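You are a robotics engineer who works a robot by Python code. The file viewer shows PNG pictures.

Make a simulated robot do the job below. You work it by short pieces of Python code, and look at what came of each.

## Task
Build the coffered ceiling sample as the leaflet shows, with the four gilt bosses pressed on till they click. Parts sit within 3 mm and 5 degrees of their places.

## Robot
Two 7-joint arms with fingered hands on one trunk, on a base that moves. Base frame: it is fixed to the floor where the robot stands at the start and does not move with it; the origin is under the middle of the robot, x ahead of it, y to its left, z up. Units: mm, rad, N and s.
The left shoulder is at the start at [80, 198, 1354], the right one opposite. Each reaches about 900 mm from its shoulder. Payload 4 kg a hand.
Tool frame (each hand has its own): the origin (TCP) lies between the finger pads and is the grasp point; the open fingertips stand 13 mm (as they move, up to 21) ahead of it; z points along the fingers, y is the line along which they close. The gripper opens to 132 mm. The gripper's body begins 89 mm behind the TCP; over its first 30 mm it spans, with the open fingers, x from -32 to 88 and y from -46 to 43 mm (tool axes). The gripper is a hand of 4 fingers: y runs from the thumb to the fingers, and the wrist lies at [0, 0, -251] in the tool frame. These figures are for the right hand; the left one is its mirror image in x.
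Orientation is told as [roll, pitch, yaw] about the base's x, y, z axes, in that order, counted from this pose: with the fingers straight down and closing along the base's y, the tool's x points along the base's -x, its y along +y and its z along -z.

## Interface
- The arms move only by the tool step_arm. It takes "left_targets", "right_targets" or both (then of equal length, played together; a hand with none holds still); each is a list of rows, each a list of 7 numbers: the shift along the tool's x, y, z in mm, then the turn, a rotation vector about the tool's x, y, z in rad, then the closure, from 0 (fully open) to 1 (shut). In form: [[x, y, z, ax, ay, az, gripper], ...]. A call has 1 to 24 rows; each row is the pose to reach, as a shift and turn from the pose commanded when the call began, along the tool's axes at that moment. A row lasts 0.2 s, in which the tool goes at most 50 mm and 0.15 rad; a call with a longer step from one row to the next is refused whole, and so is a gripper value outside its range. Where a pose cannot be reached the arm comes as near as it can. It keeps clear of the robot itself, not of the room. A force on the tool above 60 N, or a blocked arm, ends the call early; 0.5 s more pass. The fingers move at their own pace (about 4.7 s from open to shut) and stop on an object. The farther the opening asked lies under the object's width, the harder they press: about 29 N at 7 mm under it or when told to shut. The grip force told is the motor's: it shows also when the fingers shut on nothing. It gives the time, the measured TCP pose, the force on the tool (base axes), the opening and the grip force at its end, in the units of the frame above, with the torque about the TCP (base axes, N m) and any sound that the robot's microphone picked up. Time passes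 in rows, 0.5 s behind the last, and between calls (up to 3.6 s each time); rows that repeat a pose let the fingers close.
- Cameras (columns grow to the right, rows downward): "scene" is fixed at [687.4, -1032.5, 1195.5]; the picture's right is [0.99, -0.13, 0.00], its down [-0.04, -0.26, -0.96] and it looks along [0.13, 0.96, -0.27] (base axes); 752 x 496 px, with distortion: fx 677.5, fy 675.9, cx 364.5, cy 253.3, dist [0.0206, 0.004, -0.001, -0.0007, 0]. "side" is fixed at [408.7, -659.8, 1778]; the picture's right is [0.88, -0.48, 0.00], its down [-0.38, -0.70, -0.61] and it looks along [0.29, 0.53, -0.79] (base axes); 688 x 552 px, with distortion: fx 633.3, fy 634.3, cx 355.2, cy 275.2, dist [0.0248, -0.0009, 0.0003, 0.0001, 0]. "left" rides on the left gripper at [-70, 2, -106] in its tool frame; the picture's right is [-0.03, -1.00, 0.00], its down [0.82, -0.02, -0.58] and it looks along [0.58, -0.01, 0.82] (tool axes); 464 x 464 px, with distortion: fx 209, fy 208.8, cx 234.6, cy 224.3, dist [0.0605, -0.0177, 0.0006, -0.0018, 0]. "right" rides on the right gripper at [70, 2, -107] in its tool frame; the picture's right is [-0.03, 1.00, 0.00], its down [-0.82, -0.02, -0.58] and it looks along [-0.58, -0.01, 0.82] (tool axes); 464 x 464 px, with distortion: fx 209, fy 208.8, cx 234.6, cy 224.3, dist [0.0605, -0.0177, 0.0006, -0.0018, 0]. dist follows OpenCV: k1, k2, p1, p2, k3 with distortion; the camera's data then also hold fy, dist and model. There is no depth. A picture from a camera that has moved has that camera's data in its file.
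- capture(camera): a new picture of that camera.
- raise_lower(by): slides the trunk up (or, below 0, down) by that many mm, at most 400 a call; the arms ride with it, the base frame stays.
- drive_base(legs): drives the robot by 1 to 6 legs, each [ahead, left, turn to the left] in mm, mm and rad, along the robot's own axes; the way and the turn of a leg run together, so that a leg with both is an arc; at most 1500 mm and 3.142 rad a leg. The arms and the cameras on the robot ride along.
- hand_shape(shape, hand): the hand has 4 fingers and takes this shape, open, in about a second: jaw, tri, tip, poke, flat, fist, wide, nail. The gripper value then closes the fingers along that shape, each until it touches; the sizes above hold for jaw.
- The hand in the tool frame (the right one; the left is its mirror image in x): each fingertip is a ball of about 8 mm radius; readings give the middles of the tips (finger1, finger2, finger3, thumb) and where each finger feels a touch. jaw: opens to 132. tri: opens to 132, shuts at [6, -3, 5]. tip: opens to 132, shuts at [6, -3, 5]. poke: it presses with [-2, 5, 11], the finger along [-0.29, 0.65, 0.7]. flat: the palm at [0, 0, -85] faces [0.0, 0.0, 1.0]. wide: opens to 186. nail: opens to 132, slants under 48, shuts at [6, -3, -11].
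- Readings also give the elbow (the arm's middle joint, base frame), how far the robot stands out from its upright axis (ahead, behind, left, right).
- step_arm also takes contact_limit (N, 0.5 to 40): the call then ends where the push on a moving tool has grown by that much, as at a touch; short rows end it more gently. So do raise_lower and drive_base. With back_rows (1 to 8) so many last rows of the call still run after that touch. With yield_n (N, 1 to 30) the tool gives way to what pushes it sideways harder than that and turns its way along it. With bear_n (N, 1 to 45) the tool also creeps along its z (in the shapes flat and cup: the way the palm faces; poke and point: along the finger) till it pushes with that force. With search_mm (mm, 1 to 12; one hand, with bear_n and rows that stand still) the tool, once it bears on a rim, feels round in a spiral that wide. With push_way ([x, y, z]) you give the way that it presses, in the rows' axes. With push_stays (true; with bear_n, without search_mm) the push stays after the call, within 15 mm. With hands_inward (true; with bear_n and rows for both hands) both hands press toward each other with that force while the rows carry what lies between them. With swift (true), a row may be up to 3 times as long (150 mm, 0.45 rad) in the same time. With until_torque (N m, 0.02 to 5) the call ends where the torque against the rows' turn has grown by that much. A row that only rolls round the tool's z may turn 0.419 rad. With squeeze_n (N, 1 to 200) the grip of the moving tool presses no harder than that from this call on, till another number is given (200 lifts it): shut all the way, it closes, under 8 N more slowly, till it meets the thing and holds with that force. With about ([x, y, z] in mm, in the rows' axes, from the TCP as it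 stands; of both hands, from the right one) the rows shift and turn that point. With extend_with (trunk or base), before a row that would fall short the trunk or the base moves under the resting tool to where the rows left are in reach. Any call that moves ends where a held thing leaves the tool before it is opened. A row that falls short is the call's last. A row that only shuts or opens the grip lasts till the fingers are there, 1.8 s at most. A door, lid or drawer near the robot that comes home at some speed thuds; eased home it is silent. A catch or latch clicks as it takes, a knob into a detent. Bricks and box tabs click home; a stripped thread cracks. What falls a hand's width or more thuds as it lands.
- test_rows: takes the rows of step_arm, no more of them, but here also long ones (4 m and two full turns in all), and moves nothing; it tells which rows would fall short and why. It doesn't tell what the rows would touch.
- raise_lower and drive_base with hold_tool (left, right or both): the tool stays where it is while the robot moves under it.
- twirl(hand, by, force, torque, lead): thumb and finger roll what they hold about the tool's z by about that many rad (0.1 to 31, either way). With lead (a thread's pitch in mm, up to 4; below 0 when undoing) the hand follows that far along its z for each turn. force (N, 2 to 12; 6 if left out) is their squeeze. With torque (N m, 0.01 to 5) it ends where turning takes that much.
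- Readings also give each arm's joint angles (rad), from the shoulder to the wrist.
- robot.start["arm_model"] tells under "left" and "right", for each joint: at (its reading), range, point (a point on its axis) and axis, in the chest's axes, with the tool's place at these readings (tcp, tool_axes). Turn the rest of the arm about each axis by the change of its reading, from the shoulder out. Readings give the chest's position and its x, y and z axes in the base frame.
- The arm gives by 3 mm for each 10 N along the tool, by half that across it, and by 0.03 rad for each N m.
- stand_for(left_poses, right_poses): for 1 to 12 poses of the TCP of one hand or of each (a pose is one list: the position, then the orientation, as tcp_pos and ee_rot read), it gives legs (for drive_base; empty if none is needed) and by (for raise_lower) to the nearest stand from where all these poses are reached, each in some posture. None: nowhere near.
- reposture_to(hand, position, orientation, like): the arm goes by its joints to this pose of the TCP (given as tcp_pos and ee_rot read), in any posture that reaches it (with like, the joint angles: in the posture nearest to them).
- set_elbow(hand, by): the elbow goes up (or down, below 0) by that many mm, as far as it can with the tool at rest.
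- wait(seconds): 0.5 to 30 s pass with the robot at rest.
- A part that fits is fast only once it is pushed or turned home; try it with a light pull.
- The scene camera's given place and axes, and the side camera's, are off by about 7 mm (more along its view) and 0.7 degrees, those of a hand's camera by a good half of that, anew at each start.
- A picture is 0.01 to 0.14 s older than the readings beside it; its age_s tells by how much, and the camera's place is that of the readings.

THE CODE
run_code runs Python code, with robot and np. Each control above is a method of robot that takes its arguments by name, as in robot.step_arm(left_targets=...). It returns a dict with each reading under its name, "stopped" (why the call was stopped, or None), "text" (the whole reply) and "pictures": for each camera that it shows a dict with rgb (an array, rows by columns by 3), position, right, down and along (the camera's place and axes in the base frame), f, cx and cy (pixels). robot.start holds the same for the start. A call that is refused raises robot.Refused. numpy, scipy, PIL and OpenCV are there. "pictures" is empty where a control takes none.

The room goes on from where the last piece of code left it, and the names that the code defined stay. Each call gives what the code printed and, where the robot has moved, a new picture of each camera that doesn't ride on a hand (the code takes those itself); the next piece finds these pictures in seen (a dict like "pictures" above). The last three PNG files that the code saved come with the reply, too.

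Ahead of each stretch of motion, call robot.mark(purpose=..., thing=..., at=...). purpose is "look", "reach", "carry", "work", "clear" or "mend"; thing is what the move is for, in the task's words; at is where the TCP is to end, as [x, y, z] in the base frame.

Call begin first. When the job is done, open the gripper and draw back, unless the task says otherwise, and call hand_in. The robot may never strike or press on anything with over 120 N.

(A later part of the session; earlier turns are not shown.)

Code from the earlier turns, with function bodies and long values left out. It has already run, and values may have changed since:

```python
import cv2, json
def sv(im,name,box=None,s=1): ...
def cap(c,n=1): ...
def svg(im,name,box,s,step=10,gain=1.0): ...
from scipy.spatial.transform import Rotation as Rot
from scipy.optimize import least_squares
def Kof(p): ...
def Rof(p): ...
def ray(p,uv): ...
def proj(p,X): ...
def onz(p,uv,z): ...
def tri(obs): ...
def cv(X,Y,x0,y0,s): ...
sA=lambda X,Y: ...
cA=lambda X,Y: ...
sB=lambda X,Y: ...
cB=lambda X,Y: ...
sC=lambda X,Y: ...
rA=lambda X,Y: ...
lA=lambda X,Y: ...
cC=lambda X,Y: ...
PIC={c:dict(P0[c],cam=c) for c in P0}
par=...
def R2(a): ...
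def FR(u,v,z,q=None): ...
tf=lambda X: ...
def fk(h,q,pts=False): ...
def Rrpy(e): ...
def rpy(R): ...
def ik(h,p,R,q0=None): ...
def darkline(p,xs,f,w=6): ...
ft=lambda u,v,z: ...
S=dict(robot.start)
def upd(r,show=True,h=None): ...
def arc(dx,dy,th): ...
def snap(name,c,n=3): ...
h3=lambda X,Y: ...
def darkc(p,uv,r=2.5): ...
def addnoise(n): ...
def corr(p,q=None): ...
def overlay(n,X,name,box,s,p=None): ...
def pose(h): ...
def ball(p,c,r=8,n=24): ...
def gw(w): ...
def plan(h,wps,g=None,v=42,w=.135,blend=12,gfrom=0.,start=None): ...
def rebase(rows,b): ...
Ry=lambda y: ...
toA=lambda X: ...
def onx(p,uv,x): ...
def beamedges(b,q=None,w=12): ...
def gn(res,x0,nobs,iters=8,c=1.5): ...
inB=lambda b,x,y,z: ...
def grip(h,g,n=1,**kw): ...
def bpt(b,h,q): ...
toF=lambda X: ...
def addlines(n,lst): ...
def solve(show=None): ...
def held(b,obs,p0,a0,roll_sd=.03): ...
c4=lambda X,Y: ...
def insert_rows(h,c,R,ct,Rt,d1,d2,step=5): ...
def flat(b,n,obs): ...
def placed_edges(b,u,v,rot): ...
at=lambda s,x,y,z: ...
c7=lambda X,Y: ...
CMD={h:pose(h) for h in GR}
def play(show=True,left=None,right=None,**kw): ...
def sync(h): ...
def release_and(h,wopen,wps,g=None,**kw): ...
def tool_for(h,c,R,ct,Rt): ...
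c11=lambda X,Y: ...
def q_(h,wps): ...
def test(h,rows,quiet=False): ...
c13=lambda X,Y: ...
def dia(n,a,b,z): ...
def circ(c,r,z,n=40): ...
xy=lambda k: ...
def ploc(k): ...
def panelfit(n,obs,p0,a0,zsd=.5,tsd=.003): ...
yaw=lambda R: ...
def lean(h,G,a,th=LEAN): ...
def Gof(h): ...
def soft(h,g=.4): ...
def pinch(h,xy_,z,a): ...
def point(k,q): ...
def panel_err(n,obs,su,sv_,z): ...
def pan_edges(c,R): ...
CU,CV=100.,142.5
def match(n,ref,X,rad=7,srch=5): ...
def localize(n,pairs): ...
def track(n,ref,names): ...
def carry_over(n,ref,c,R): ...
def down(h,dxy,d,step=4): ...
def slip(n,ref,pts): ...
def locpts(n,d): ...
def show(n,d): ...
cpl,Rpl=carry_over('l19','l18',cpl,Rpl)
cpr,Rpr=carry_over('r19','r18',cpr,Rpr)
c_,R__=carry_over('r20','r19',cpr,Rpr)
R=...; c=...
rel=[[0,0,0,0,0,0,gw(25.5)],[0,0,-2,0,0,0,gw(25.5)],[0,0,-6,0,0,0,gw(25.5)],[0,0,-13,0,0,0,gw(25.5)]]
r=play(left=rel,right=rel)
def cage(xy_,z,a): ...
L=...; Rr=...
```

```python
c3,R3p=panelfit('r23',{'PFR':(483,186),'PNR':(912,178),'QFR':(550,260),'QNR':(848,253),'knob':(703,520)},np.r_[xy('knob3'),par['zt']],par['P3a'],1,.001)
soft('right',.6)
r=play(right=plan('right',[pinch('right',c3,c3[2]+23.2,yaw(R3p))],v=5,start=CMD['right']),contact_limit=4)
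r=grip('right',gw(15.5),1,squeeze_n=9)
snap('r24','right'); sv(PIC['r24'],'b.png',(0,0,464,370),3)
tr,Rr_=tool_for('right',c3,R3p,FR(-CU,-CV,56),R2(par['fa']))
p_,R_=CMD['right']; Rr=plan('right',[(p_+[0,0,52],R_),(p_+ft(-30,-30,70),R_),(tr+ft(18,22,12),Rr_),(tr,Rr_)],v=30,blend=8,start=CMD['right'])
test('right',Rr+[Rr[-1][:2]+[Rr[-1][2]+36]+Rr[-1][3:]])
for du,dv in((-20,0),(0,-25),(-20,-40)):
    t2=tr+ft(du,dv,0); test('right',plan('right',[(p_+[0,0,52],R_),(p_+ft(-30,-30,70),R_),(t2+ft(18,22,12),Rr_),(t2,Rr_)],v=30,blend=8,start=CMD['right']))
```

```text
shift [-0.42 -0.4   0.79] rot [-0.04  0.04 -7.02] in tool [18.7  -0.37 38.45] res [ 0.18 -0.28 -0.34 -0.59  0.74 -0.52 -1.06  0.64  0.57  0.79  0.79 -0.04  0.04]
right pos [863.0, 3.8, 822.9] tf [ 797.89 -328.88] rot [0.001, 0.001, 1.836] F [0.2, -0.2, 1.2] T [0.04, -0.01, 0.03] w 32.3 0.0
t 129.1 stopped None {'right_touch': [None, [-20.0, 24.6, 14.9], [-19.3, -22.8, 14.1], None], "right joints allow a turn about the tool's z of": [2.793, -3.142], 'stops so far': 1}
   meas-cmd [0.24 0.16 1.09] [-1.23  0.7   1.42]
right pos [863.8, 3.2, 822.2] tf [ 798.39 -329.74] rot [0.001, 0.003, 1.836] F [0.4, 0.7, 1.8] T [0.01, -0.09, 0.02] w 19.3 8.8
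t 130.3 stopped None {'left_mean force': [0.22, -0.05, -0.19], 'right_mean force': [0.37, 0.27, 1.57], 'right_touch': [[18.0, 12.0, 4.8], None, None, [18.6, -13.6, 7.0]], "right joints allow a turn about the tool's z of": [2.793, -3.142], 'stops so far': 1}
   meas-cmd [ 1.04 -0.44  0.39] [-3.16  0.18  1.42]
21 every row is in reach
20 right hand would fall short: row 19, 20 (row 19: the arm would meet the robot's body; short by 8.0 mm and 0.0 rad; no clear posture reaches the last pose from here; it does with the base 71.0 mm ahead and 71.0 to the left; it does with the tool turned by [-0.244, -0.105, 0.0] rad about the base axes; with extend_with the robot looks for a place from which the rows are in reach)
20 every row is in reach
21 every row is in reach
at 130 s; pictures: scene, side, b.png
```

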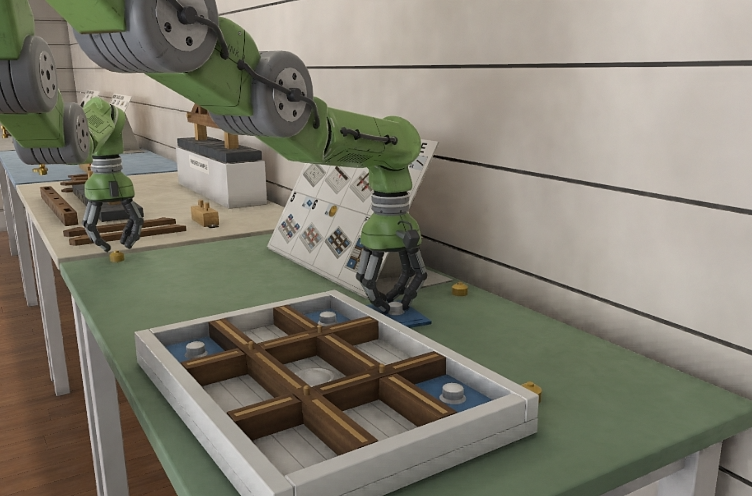

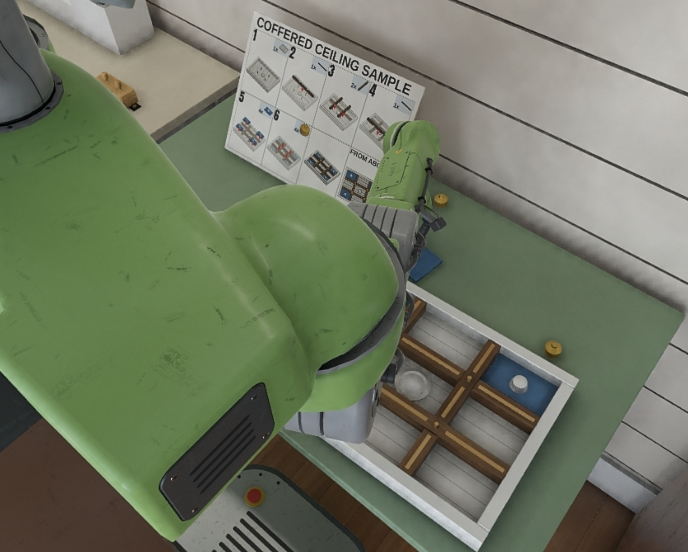

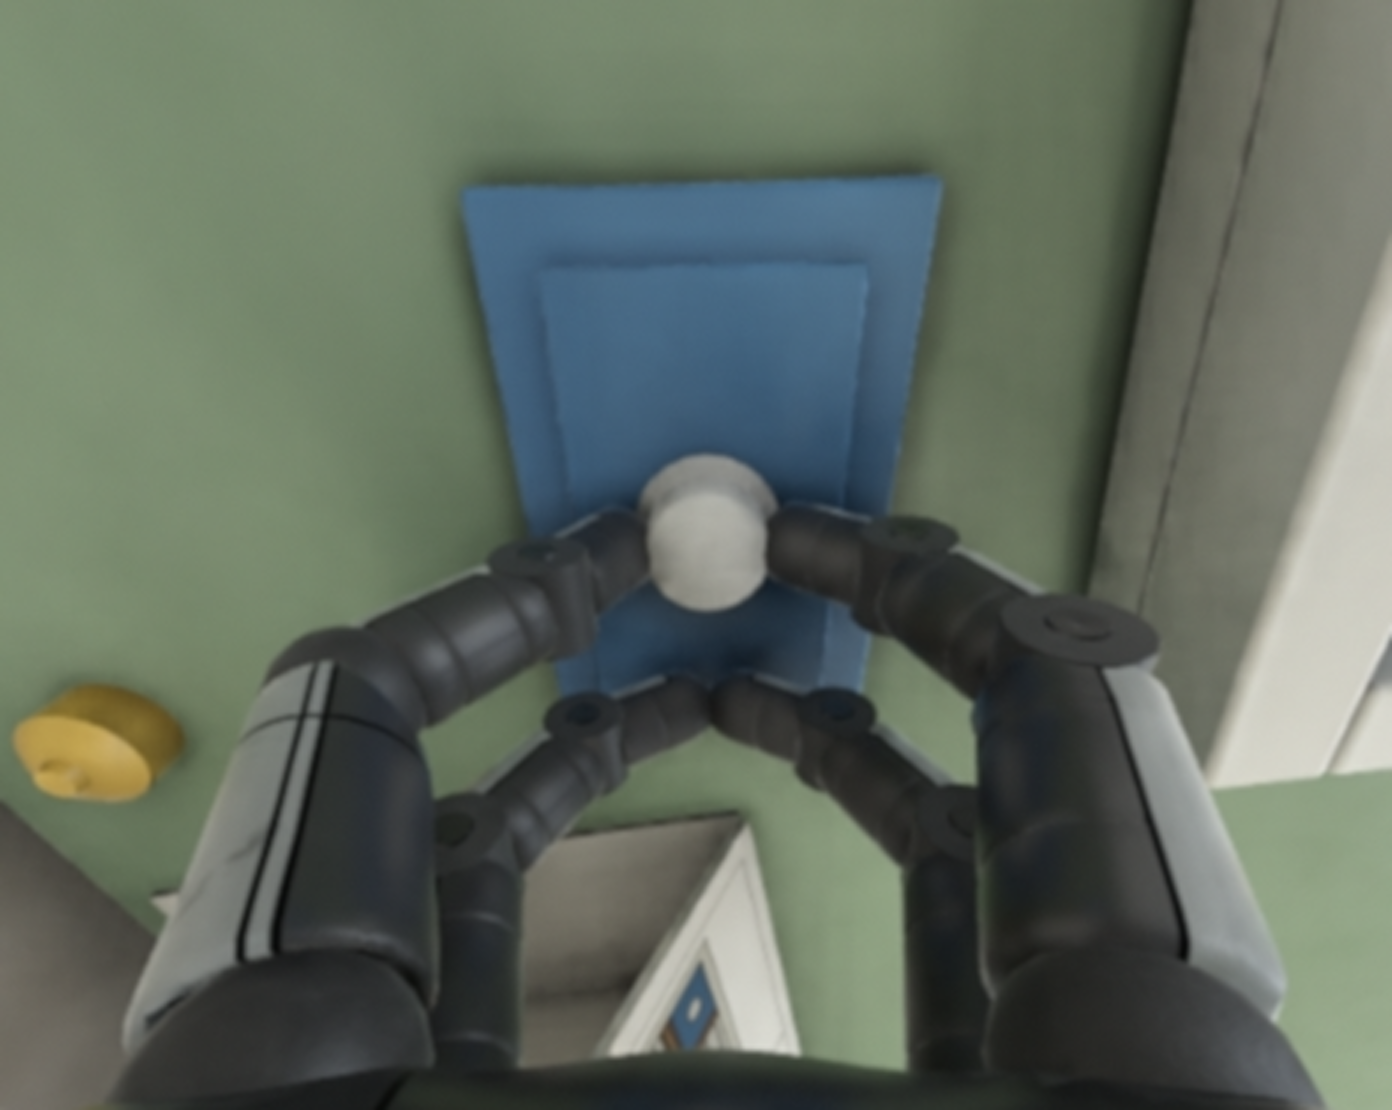

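```python
c3,R3p=panelfit('r24',{'PFR':(463,187),'PNR':(944,176),'QFR':(540,267),'QNR':(868,262),'knob':(707,552)},np.r_[xy('knob3'),par['zt']],par['P3a'],1,.001)
tr,Rr_=tool_for('right',c3,R3p,FR(-CU,-142.7,56),R2(par['fa']))
p_,R_=CMD['right']; Rr=plan('right',[(p_+[0,0,52],R_),(p_+ft(-30,-30,70),R_),(tr+ft(25,10,12),Rr_),(tr,Rr_)],v=26,blend=8,start=CMD['right'])
if 'every row' in test('right',Rr):
    robot.mark(purpose='carry',thing='fourth blue panel',at=[*map(float,tr[:2]),844])
    play(right=Rr); print(S['right_joint angles'],S['right_elbow'])
snap('r25','right'); sv(PIC['r25'],'b.png',(0,0,464,370),3)
```

```text
shift [-0.34 -0.24 -0.24] rot [ -0.03   0.16 -15.32] in tool [17.1   0.76 24.68] res [ 0.34 -1.17 -1.33  0.32 -0.35  0.47  0.44 -0.43  1.14  1.03 -0.24 -0.03  0.16]
23 every row is in reach
right pos [721.7, -352.8, 891.2] tf [ 530.14 -603.55] rot [-0.004, -0.001, 1.991] F [-0.1, 0.0, -0.5] T [0.0, 0.01, 0.02] w 18.6 9.3
t 135.2 stopped stopped in row 20 (right hand): the arm was blocked (arm near the robot's body); the commanded pose is now the measured one {'right_touch': [[18.4, 12.6, 5.0], None, None, [18.1, -11.9, 4.7]], "right joints allow a turn about the tool's z of": [4.363, -2.094], 'stops so far': 2, 'stopped in row 20 (right hand)': "the arm was blocked (arm near the robot's body); the commanded pose is now the measured one"}
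   meas-cmd [0. 0. 0.] [0. 0. 0.]
[0.073, -0.852, 1.065, 1.67, 2.232, 2.402, -1.011] [436.3, -450.3, 1082.9]
at 135 s; pictures: scene, side, b.png
```

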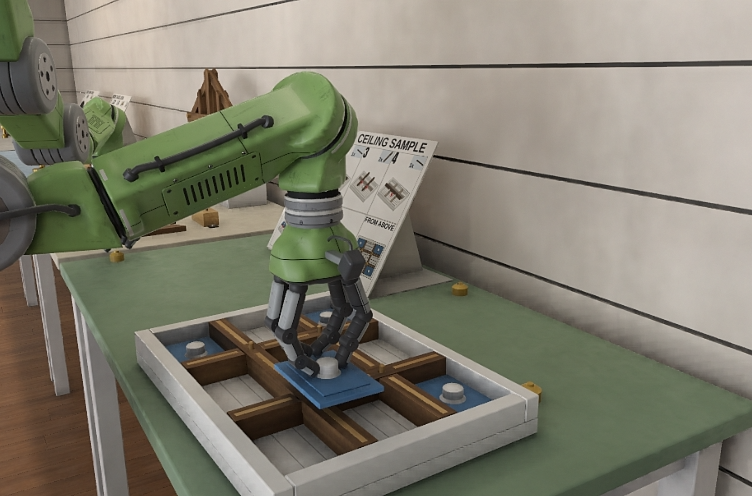

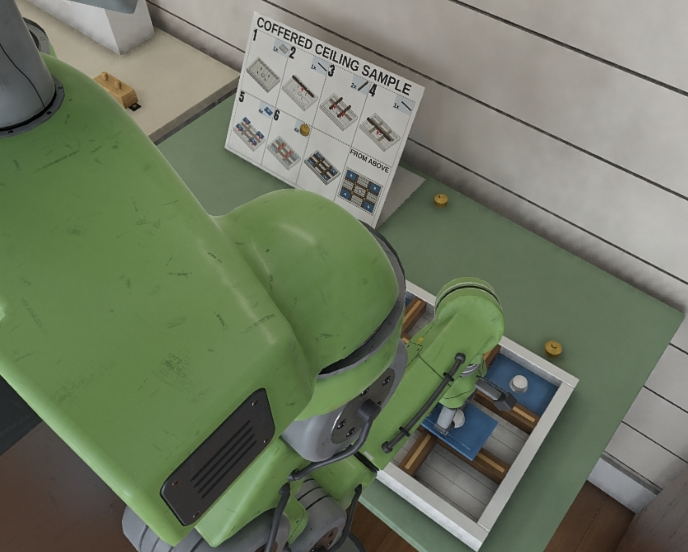

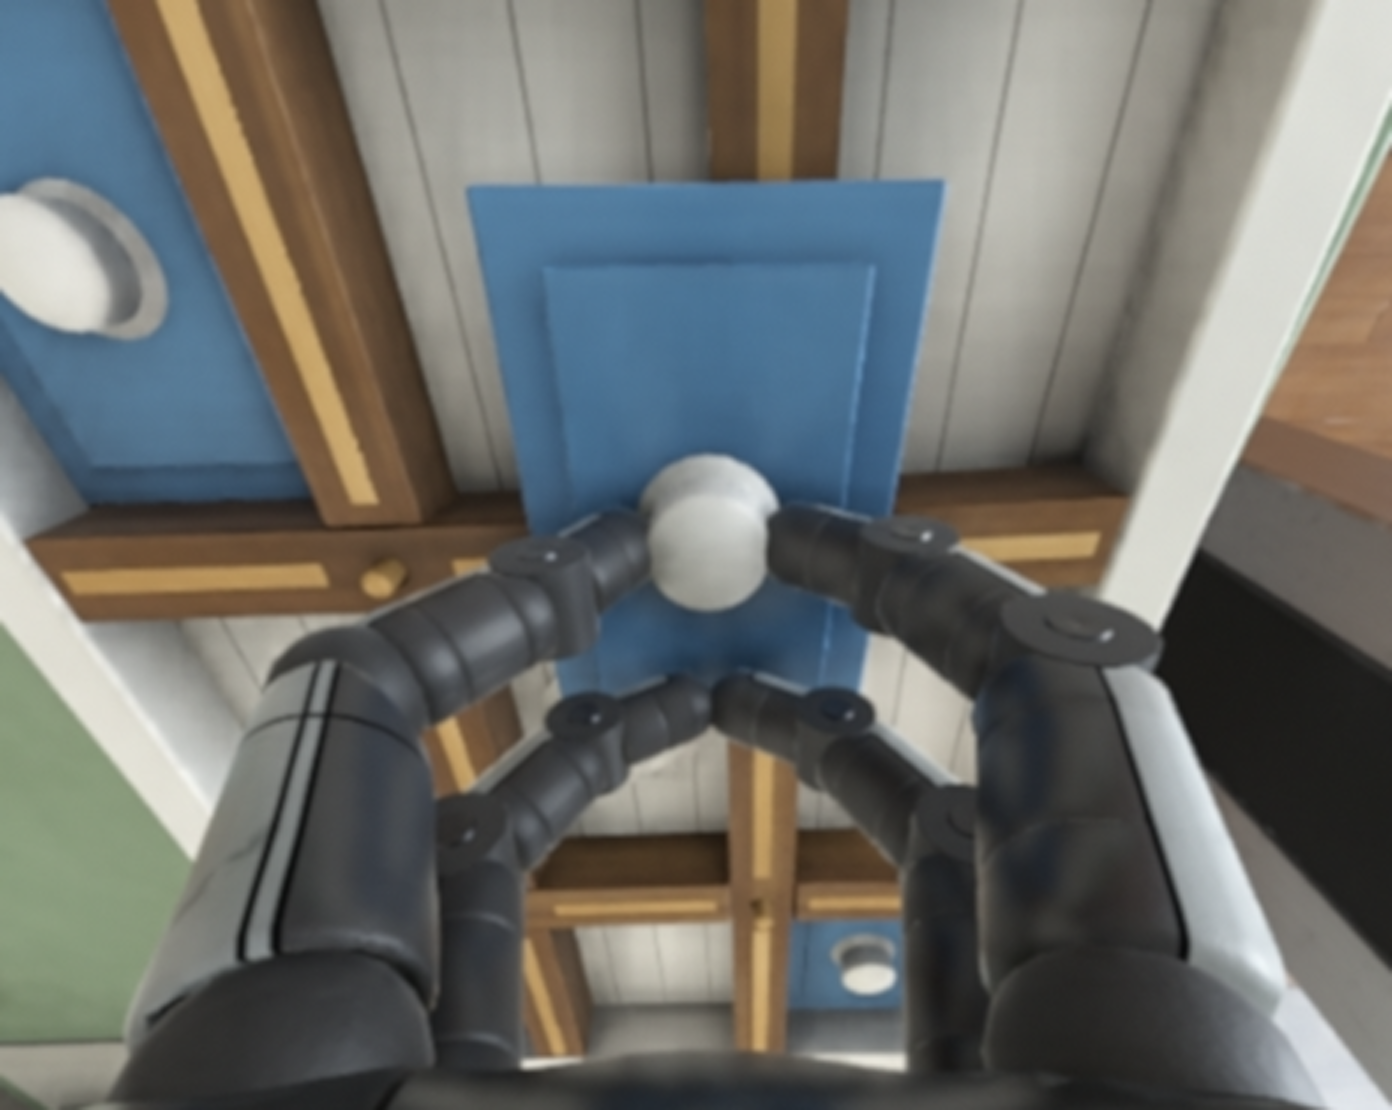

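```python
from scipy.spatial import ConvexHull
def goldcontour(n,c,rad=45):
    p=corr(PIC[n]); uv=proj(p,np.r_[c[:2],c[2]+10]).astype(int); x0,y0=max(0,uv[0]-rad),max(0,uv[1]-rad)
    im=cv2.resize(p['rgb'][y0:uv[1]+rad,x0:uv[0]+rad].astype(np.float32),None,fx=4,fy=4,interpolation=cv2.INTER_CUBIC)
    m=((im[...,0]>im[...,1]*1.03)&(im[...,2]<.62*im[...,1])).astype(np.uint8)
    cs,_=cv2.findContours(m,cv2.RETR_EXTERNAL,cv2.CHAIN_APPROX_NONE); cc=max(cs,key=cv2.contourArea)[::6,0]
    return (cc+.5)/4-.5+[x0,y0]
def hulld(p,c,prof,pts):
    t=np.linspace(0,2*np.pi,72,endpoint=False); X=np.vstack([np.c_[c[0]+r*np.cos(t),c[1]+r*np.sin(t),np.full(72,c[2]+z)] for r,z in prof])
    E=ConvexHull(proj(p,X)).equations; return (pts@E[:,:2].T+E[:,2]).max(1)
V=[('r24','boss3'),('r23','boss3'),('r21','boss4'),('r18','boss4'),('l23','boss1'),('l10','boss2')]
CT=[goldcontour(n,np.r_[xy(b),798.8]) for n,b in V]; CC=[corr(PIC[n]) for n,b in V]
def res(x): return np.concatenate([hulld(p,np.r_[xy(b)+x[3+2*i:5+2*i],798.8],[(x[0],0),(x[1],x[2]),(4,21)],ct) for i,((n,b),ct,p) in enumerate(zip(V,CT,CC))])
s=least_squares(res,np.r_[13.5,14,13,np.zeros(12)],loss='soft_l1',f_scale=.3); print(s.x,s.fun.std())
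b1=xy('boss1')+s.x[11:13]; print(b1,onz(corr(PIC['l23']),h3(701,611),819.5))
sv(PIC['r24'],'a.png',(0,220,70,275),14)
```

```text
[13.25 13.86 12.4  -1.68 -1.33 -1.55 -0.83 -2.19 -1.43 -0.55 -1.41 -1.68 -0.2  -0.05 -0.22] 0.7031498168661837
[343.53 415.65] [343.24 415.4  819.5 ]
at 135 s; pictures: a.png
```

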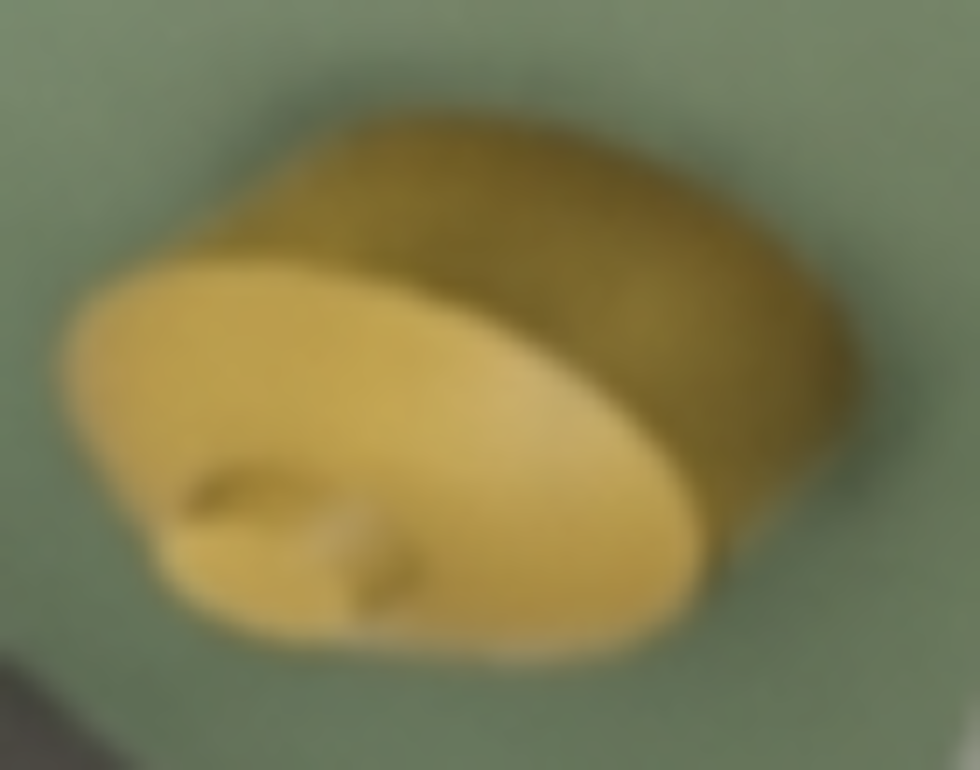

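```python
b1=np.array([343.4,415.5]); soft('left',.8)
robot.mark(purpose='reach',thing='first gilt boss',at=list(map(float,pinch('left',b1,814,par['fa'])[0])))
r=play(left=plan('left',[pinch('left',b1,833,par['fa']),pinch('left',b1,813.8,par['fa'])],g=gw(36),v=6,blend=3,start=CMD['left']),contact_limit=4,squeeze_n=20)
r=grip('left',gw(14),1,squeeze_n=20); print(S['left_fingertips'])
snap('l26','left'); sv(PIC['l26'],'a.png',(120,120,350,290),6)
```

```text
left pos [350.7, 400.2, 813.9] tf [477.78 234.25] rot [0.002, 0.002, 2.005] F [0.2, 0.3, 0.8] T [0.0, -0.03, 0.04] w 35.4 0.1
t 137.3 stopped None {'left_touch': [None, [14.6, 25.5, 14.9], [15.8, -25.4, 14.5], None], 'right_touch': [[17.9, 12.4, 5.3], None, None, [18.0, -10.6, 5.3]], "left joints allow a turn about the tool's z of": [1.222, -4.712], 'stops so far': 2}
   meas-cmd [-0.33  1.    0.1 ] [-2.66  0.97 -3.77]
left pos [351.9, 398.5, 813.7] tf [478.24 232.22] rot [0.002, 0.004, 2.007] F [-0.6, -1.3, 1.0] T [-0.01, -0.01, 0.01] w 21.0 20.5
t 138.2 stopped None {'left_mean force': [0.09, 0.35, 0.81], 'left_touch': [[-17.9, 13.3, 3.7], None, None, [-19.0, -12.1, 2.9]], 'right_mean force': [0.0, 0.23, -0.33], 'right_touch': [[17.6, 11.9, 5.4], None, None, [18.8, -10.5, 4.9]], "left joints allow a turn about the tool's z of": [1.222, -4.712], 'stops so far': 2}
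   meas-cmd [ 0.87 -0.7  -0.1 ] [-4.47  0.12 -1.77]
[[-17.8, 17.6, 4.1], [18.0, 5.5, 0.0], [18.1, -4.0, -0.3], [-19.5, -17.5, 3.8]]
at 138 s; pictures: scene, side, a.png
```

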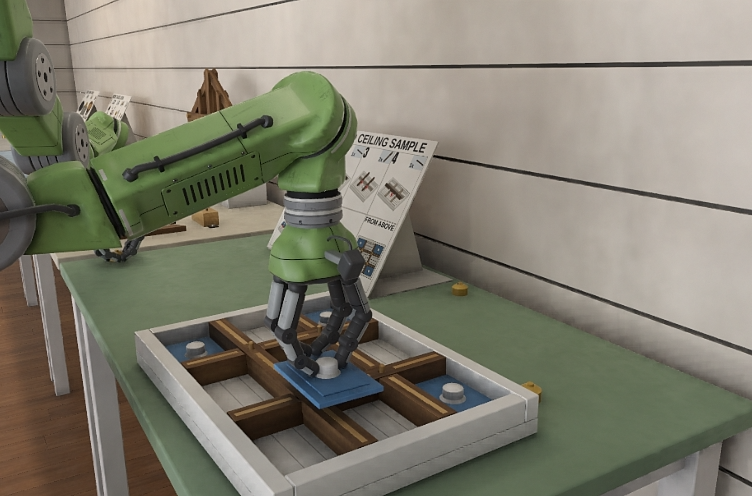

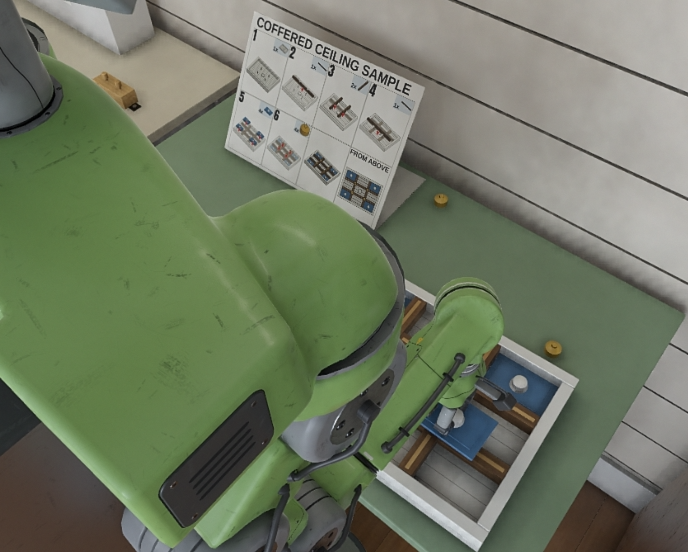

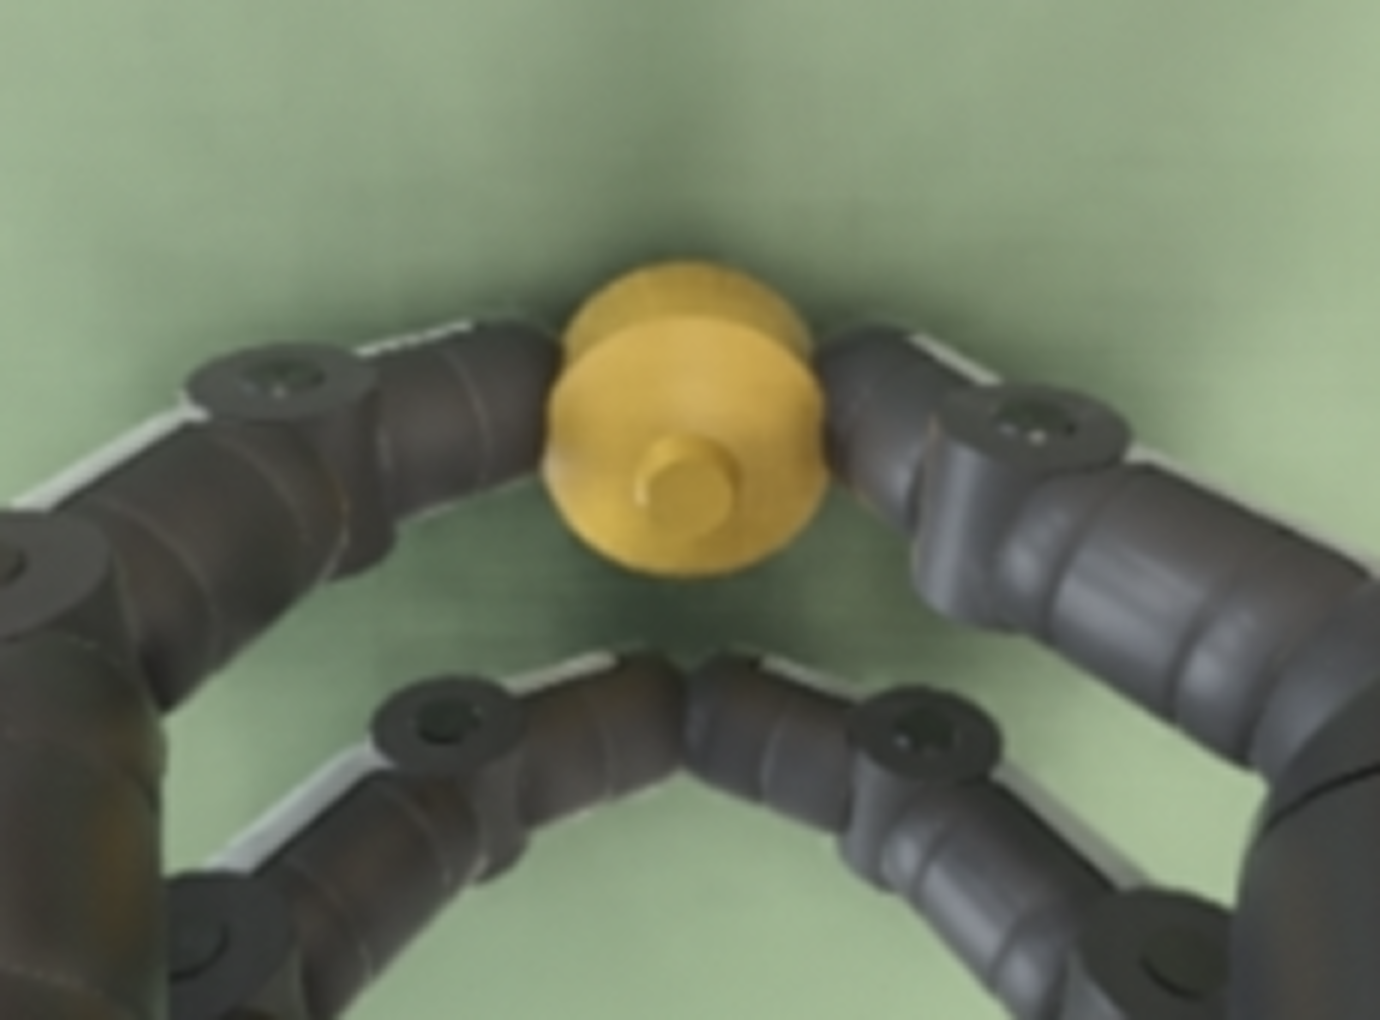

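```python
robot.mark(purpose='carry',thing='first gilt boss',at=list(map(float,ft(625,-130,885))))
p_,R_=CMD['left']; L=plan('left',[(p_+[0,0,40],R_),(p_+ft(25,-50,68),R_),(ft(625,-130,885),R_)],v=42,blend=10,start=CMD['left'])
if 'every row' in test('left',L): r=play(left=L)
if not r['stopped']:
    robot.mark(purpose='carry',thing='fourth blue panel',at=[*map(float,tr[:2]),844])
    r=upd(robot.drive_base(legs=[[-72,-45,0]])); sync('left'); sync('right')
    r=play(right=plan('right',[(tr+[0,0,2],Rr_)],v=8)); print(S['right_joint angles'])
snap('r26','right'); sv(PIC['r26'],'b.png',(0,0,464,370),3)
```

```text
13 every row is in reach
left pos [624.2, 120.1, 884.9] tf [ 622.3  -129.58] rot [0.002, 0.002, 2.007] F [0.2, -0.5, -0.8] T [-0.01, 0.0, 0.01] w 20.6 19.9
t 141.8 stopped None {'left_touch': [[-18.0, 13.5, 3.9], None, None, [-19.0, -12.6, 3.2]], 'right_touch': [[17.0, 12.2, 5.3], None, None, [17.6, -11.2, 5.0]], "left joints allow a turn about the tool's z of": [2.094, -4.363], 'stops so far': 2}
   meas-cmd [-2.65 -0.65 -0.1 ] [-2.66  0.97 -1.77]
left pos [574.7, 47.5, 886.1] tf [ 548.66 -177.51] rot [-0.001, 0.001, 2.006] F [0.2, -0.3, -0.5] T [0.01, 0.0, 0.01] w 20.6 20.1
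right pos [670.3, -425.6, 891.3] tf [ 454.67 -650.93] rot [-0.007, -0.003, 1.991] F [0.4, 0.7, -1.2] T [0.0, -0.02, -0.01] w 18.6 9.5
t 143.5 stopped None {'left_touch': [[-17.9, 12.5, 4.2], None, None, [-17.6, -12.7, 4.5]], 'right_touch': [[17.8, 11.9, 5.0], None, None, [18.0, -12.5, 4.9]], 'stops so far': 2}
right pos [686.0, -419.9, 879.9] tf [ 471.35 -651.72] rot [0.004, 0.006, 2.016] F [-1.1, -0.2, 0.0] T [0.0, -0.03, 0.01] w 18.1 9.0
t 145.2 stopped None {'left_touch': [[-17.5, 12.6, 3.4], None, None, [-17.8, -13.0, 3.3]], 'right_touch': [[17.9, 11.3, 4.2], None, None, [17.8, -10.9, 5.2]], "right joints allow a turn about the tool's z of": [4.363, -2.094], 'stops so far': 2}
   meas-cmd [ 2.3   2.63 -0.54] [-4.1   1.54 -2.5 ]
[0.072, -0.787, 1.045, 1.606, 2.239, 2.379, -1.016]
at 145 s; pictures: scene, side, b.png
```

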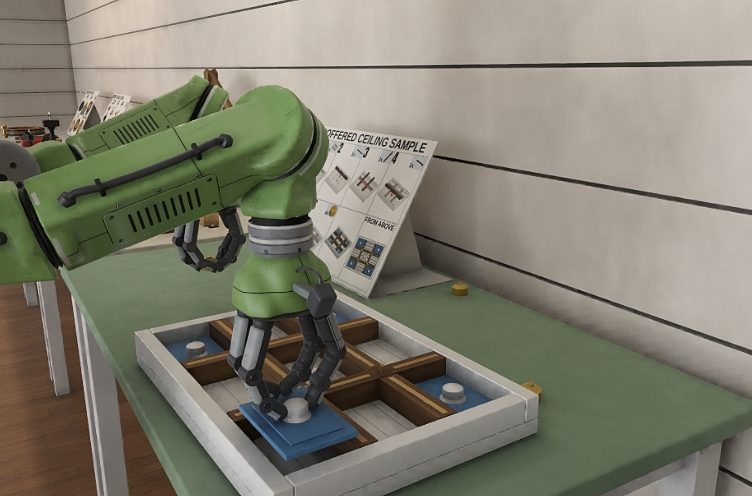

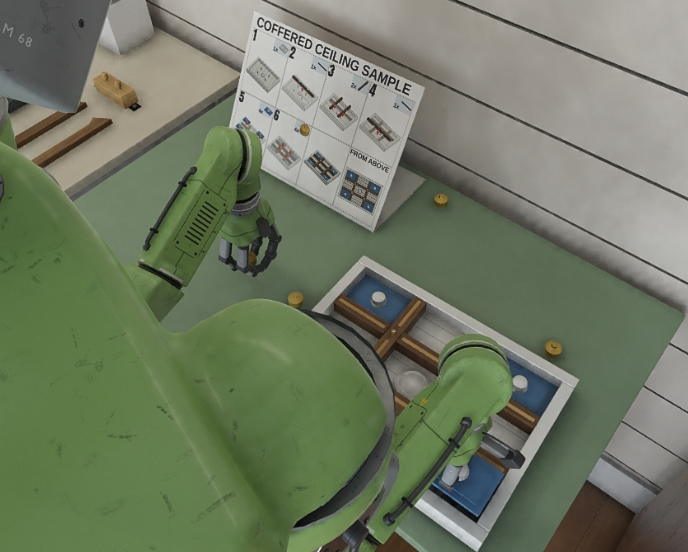

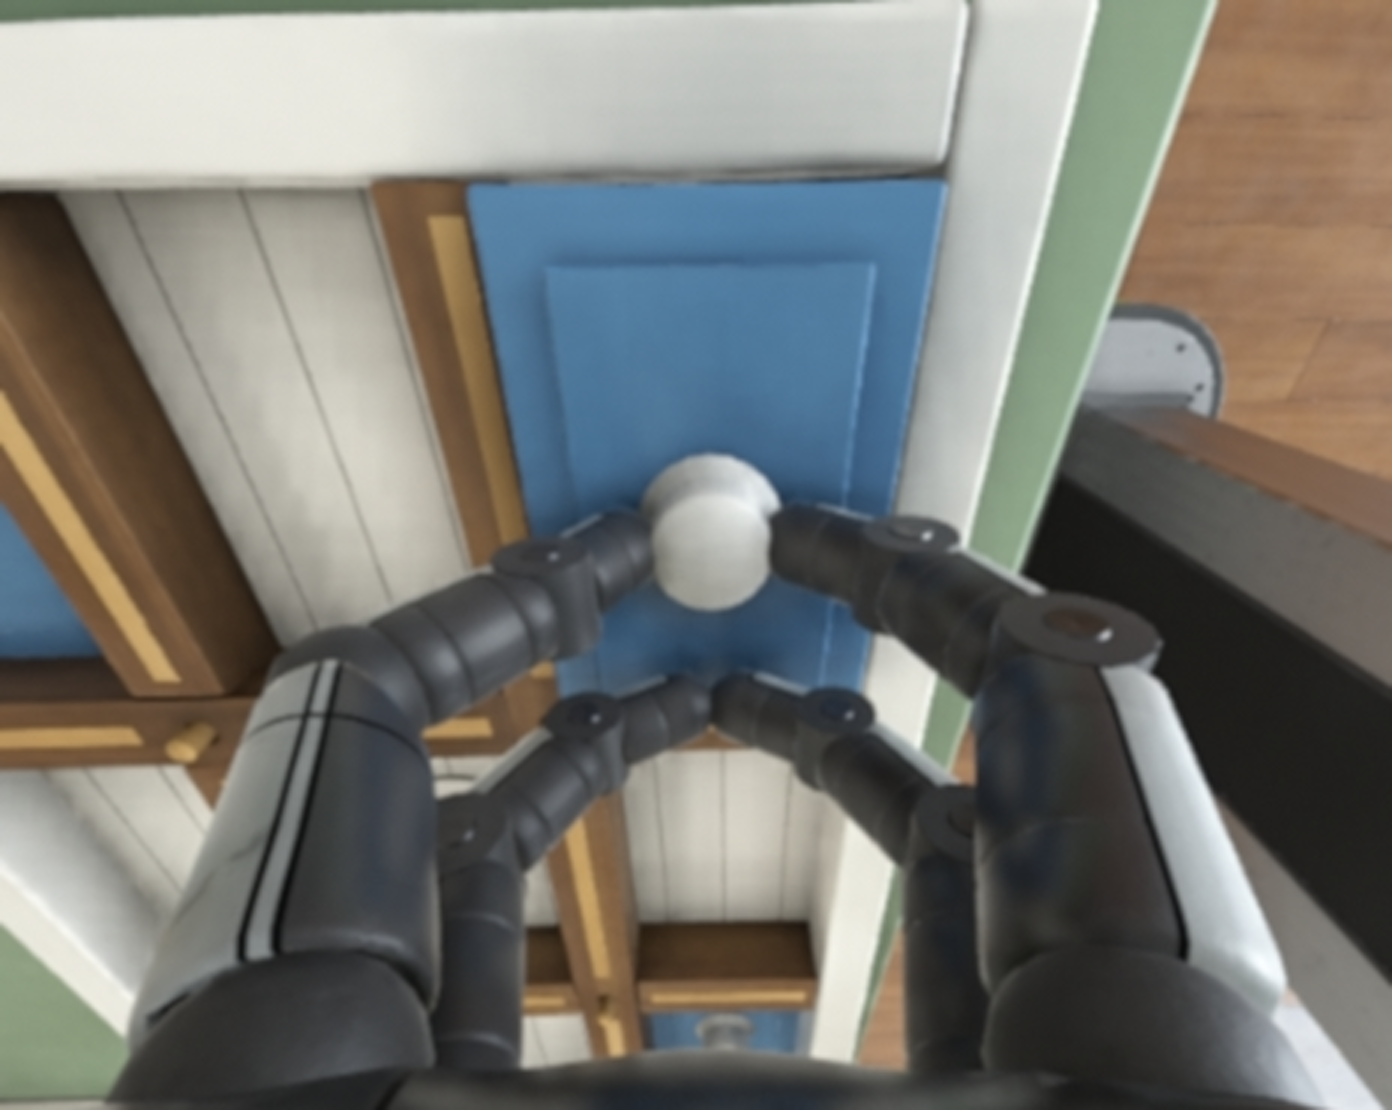

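```python
locpts('r26',{'pl:B:e2':(445,216),'pl:A:o2':(167,682),'pegFR_top':(182,749),'pl:SR:o1':(136,735),'pl:B:i1':(603,978),'pl:SL:e2':(805,996),'pl:SL:o2':(651,998),'pl:SR:i2':(489,727),'pl:SL:i2':(569,1001)})
show('r26',{'seam':(957,90),'wall1':(850,169),'wall2':(300,185),'stripB':(445,216),'Bedge':(372,184),'SRfar':(710,749),'SRstrip':(470,728),'outer':(1063,150)})
cpr,Rpr=panel_err('r26',{'PFR':(468,185),'PNR':(948,181),'QFR':(545,266),'QNR':(876,264),'knob':(711,552)},-1,-1,57)
TR=FR(-100,-142.8,0)
r=play(right=insert_rows('right',cpr,Rpr,TR,R2(par['fa']),5,6)[:3],contact_limit=3)
snap('r27','right'); track('r27','r26',['pl:B:e2','pl:A:o2','pl:SR:o1','pl:B:i1','pl:SL:e2','pl:SL:o2','pl:SL:i2',FR(-38,-197,49)]); cpr,Rpr=carry_over('r27','r26',cpr,Rpr)
if np.abs((TR-cpr)[:2]).max()<1.6:
    r=play(right=down('right',.8*(TR-cpr),2,2)+[[*down('right',.8*(TR-cpr),d,99)[0]] for d in(4,6.5,9,11)],contact_limit=3)
    snap('r28','right',1)
    if not r['stopped'] and slip('r28','r27',[(545,266),(876,264)])<=1:
        r=play(right=down('right',np.zeros(3),toF(cpr)[2]-11-21.3,4),contact_limit=4)
snap('r28','right'); print(toF(pose('right')[0])); sv(PIC['r28'],'b.png',(0,0,464,370),3)
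```

```text
loc r26 9 [-1.68  0.08 -0.19] [ 0.1  -1.54 -0.75] rms 0.56
{'seam': array([-138.51, -207.82]), 'wall1': array([-122.1 , -198.46]), 'wall2': array([ -25.98, -197.58]), 'stripB': array([ -49.88, -193.22]), 'Bedge': array([ -38.46, -197.69]), 'SRfar': array([-95.21, -63.67]), 'SRstrip': array([-25.19, -73.77]), 'outer': array([-158.23, -199.7 ])}
shift [2.82 2.17 1.77] rot [ -4.06  -2.37 -14.59] in tool [17.48  0.37 23.42] res [ 1.22 -1.06  0.22 -0.76  0.05  0.55 -1.8   0.08  0.26  1.48  0.59 -0.41 -0.24]
in frame [ -96.53 -141.73   58.77]
right pos [683.4, -421.0, 874.3] tf [ 468.53 -651.73] rot [0.009, 0.006, 2.033] F [-0.6, 0.1, 0.4] T [0.03, -0.01, -0.01] w 18.6 8.5
t 146.3 stopped None {'left_touch': [[-18.7, 13.1, 3.6], None, None, [-18.4, -13.2, 3.6]], 'right_touch': [[17.7, 12.1, 5.2], None, None, [18.4, -10.1, 5.1]], "right joints allow a turn about the tool's z of": [4.363, -2.094], 'stops so far': 2}
   meas-cmd [ 2.52  4.12 -1.2 ] [-8.97  2.11 -0.11]
loc r27 8 [-0.04  0.37  0.03] [-0.07 -0.48 -1.33] rms 0.18
held now [ -99.52 -142.46   53.66] [-2.37  1.54  6.83]
right pos [683.0, -423.1, 864.5] tf [ 467.35 -653.52] rot [0.009, 0.006, 2.032] F [-0.2, -0.9, -0.1] T [0.02, -0.01, 0.06] w 18.6 9.4
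t 147.8 stopped None {'left_touch': [[-18.0, 13.3, 4.2], None, None, [-18.4, -12.9, 3.9]], 'right_touch': [[18.0, 12.8, 5.5], None, None, [18.3, -11.0, 5.7]], "right joints allow a turn about the tool's z of": [4.363, -2.094], 'stops so far': 2}
   meas-cmd [2.33 2.33 0.  ] [-8.97  2.11 -1.11]
slip px [(3, 1), (-1, 1)]
[-100.26 -125.74   66.68]
at 148 s; pictures: scene, side, b.png
```

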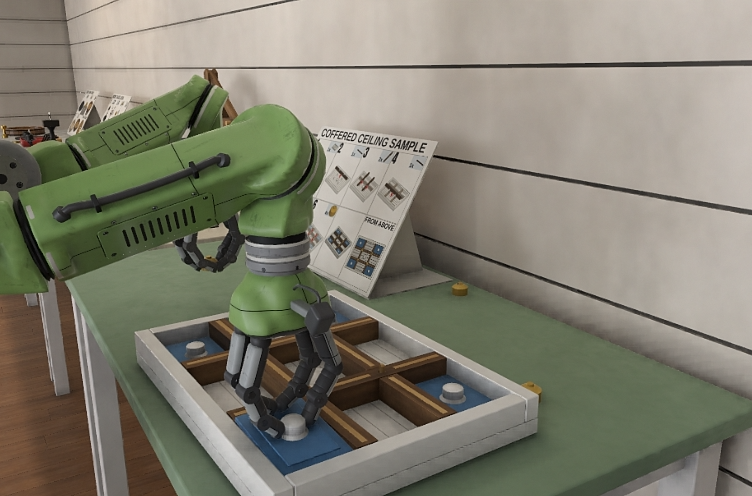

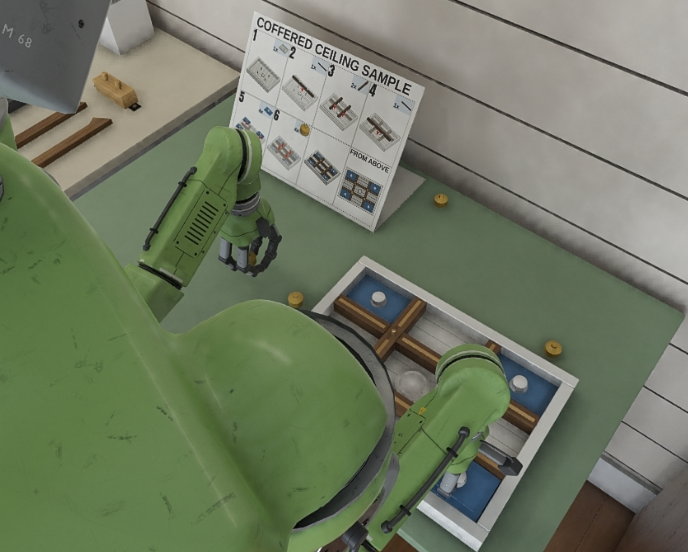

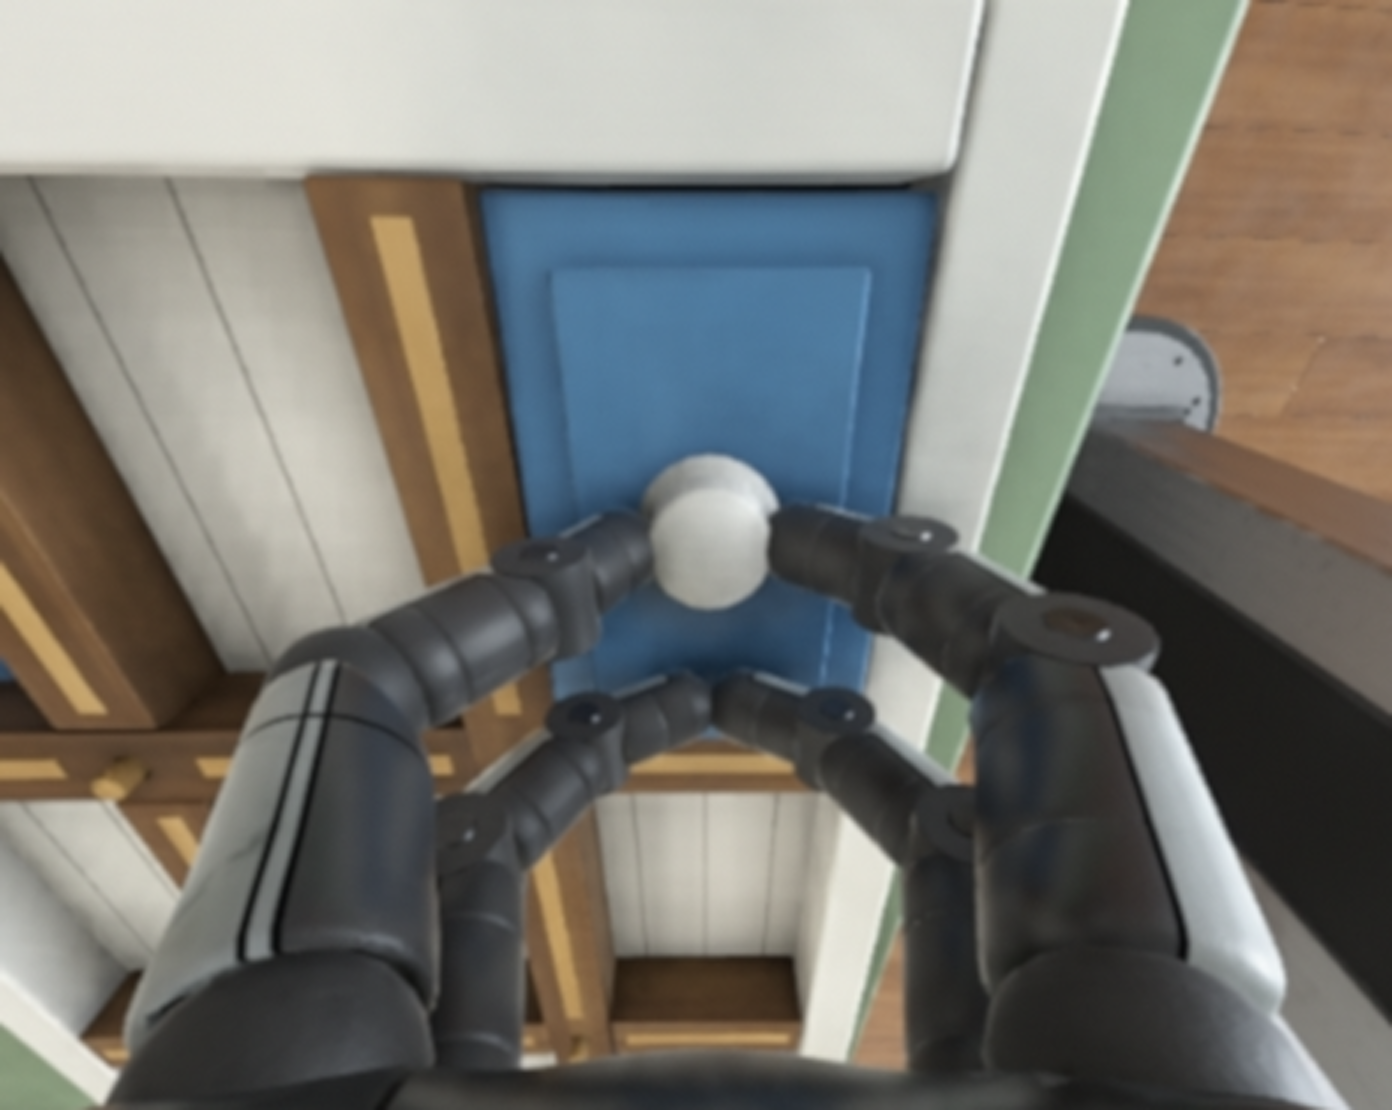

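```python
track('r28','r27',['pl:B:e2','pl:A:o2','pl:SR:o1','pl:B:i1','pl:B:o2','pl:SL:e2','pl:SL:o2',FR(-38,-197,49),FR(-138,-198,48)]); c_,R__=carry_over('r28','r27',cpr,Rpr)
c,R=panelfit('r28',{'PFR':(481,191),'PNR':(936,191),'QFR':(551,268),'QNR':(871,268),'knob':(711,550)},c_,par['fa'],1,.1); print(toF(c))
for su in(1,-1):
    for sv_ in(1,-1): print(su,sv_,toF(c+R@[su*37,sv_*54.6,0]),toF(c+R@[su*37,sv_*54.6,6.3]))
show('r28',{'wall1':(850,178),'wall2':(500,180),'wall3':(200,177),'corner':(956,174),'Bedge':(463,182),'SRfar':(710,793),'SRstrip':(710,764),'SRnear':(200,731)})
snap('c28','scene'); overlay('c28',pan_edges(c,R),'b.png',(220,390,380,496),8)
```

```text
loc r28 6 [-1.33 -0.34 -0.93] [ 0.15 -1.01  0.68] rms 0.41
held now [-100.62 -142.82   42.94] [-2.15  2.36  6.61]
shift [-0.43  1.17  0.63] rot [104.85  -4.14   0.59] in tool [15.68  0.41 23.22] res [ 0.02 -0.53  1.28 -0.27  0.26  0.64 -2.02  0.47  0.45 -0.39  0.63  1.05 -0.04]
[-100.51 -141.57   43.56]
1 1 [-63.55 -87.26  49.43] [-63.58 -87.92  55.7 ]
1 -1 [ -63.46 -195.86   38.  ] [ -63.49 -196.52   44.27]
-1 1 [-137.55  -87.29   49.12] [-137.58  -87.95   55.39]
-1 -1 [-137.46 -195.89   37.7 ] [-137.49 -196.55   43.96]
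{'wall1': array([-122.27, -198.16]), 'wall2': array([ -67.73, -197.75]), 'wall3': array([ -22.19, -197.31]), 'corner': array([-138.68, -198.45]), 'Bedge': array([ -61.96, -197.43]), 'SRfar': array([-100.82,  -62.11]), 'SRstrip': array([-100.78,  -73.3 ]), 'SRnear': array([ 28.43, -86.61])}
at 148 s; pictures: b.png
```

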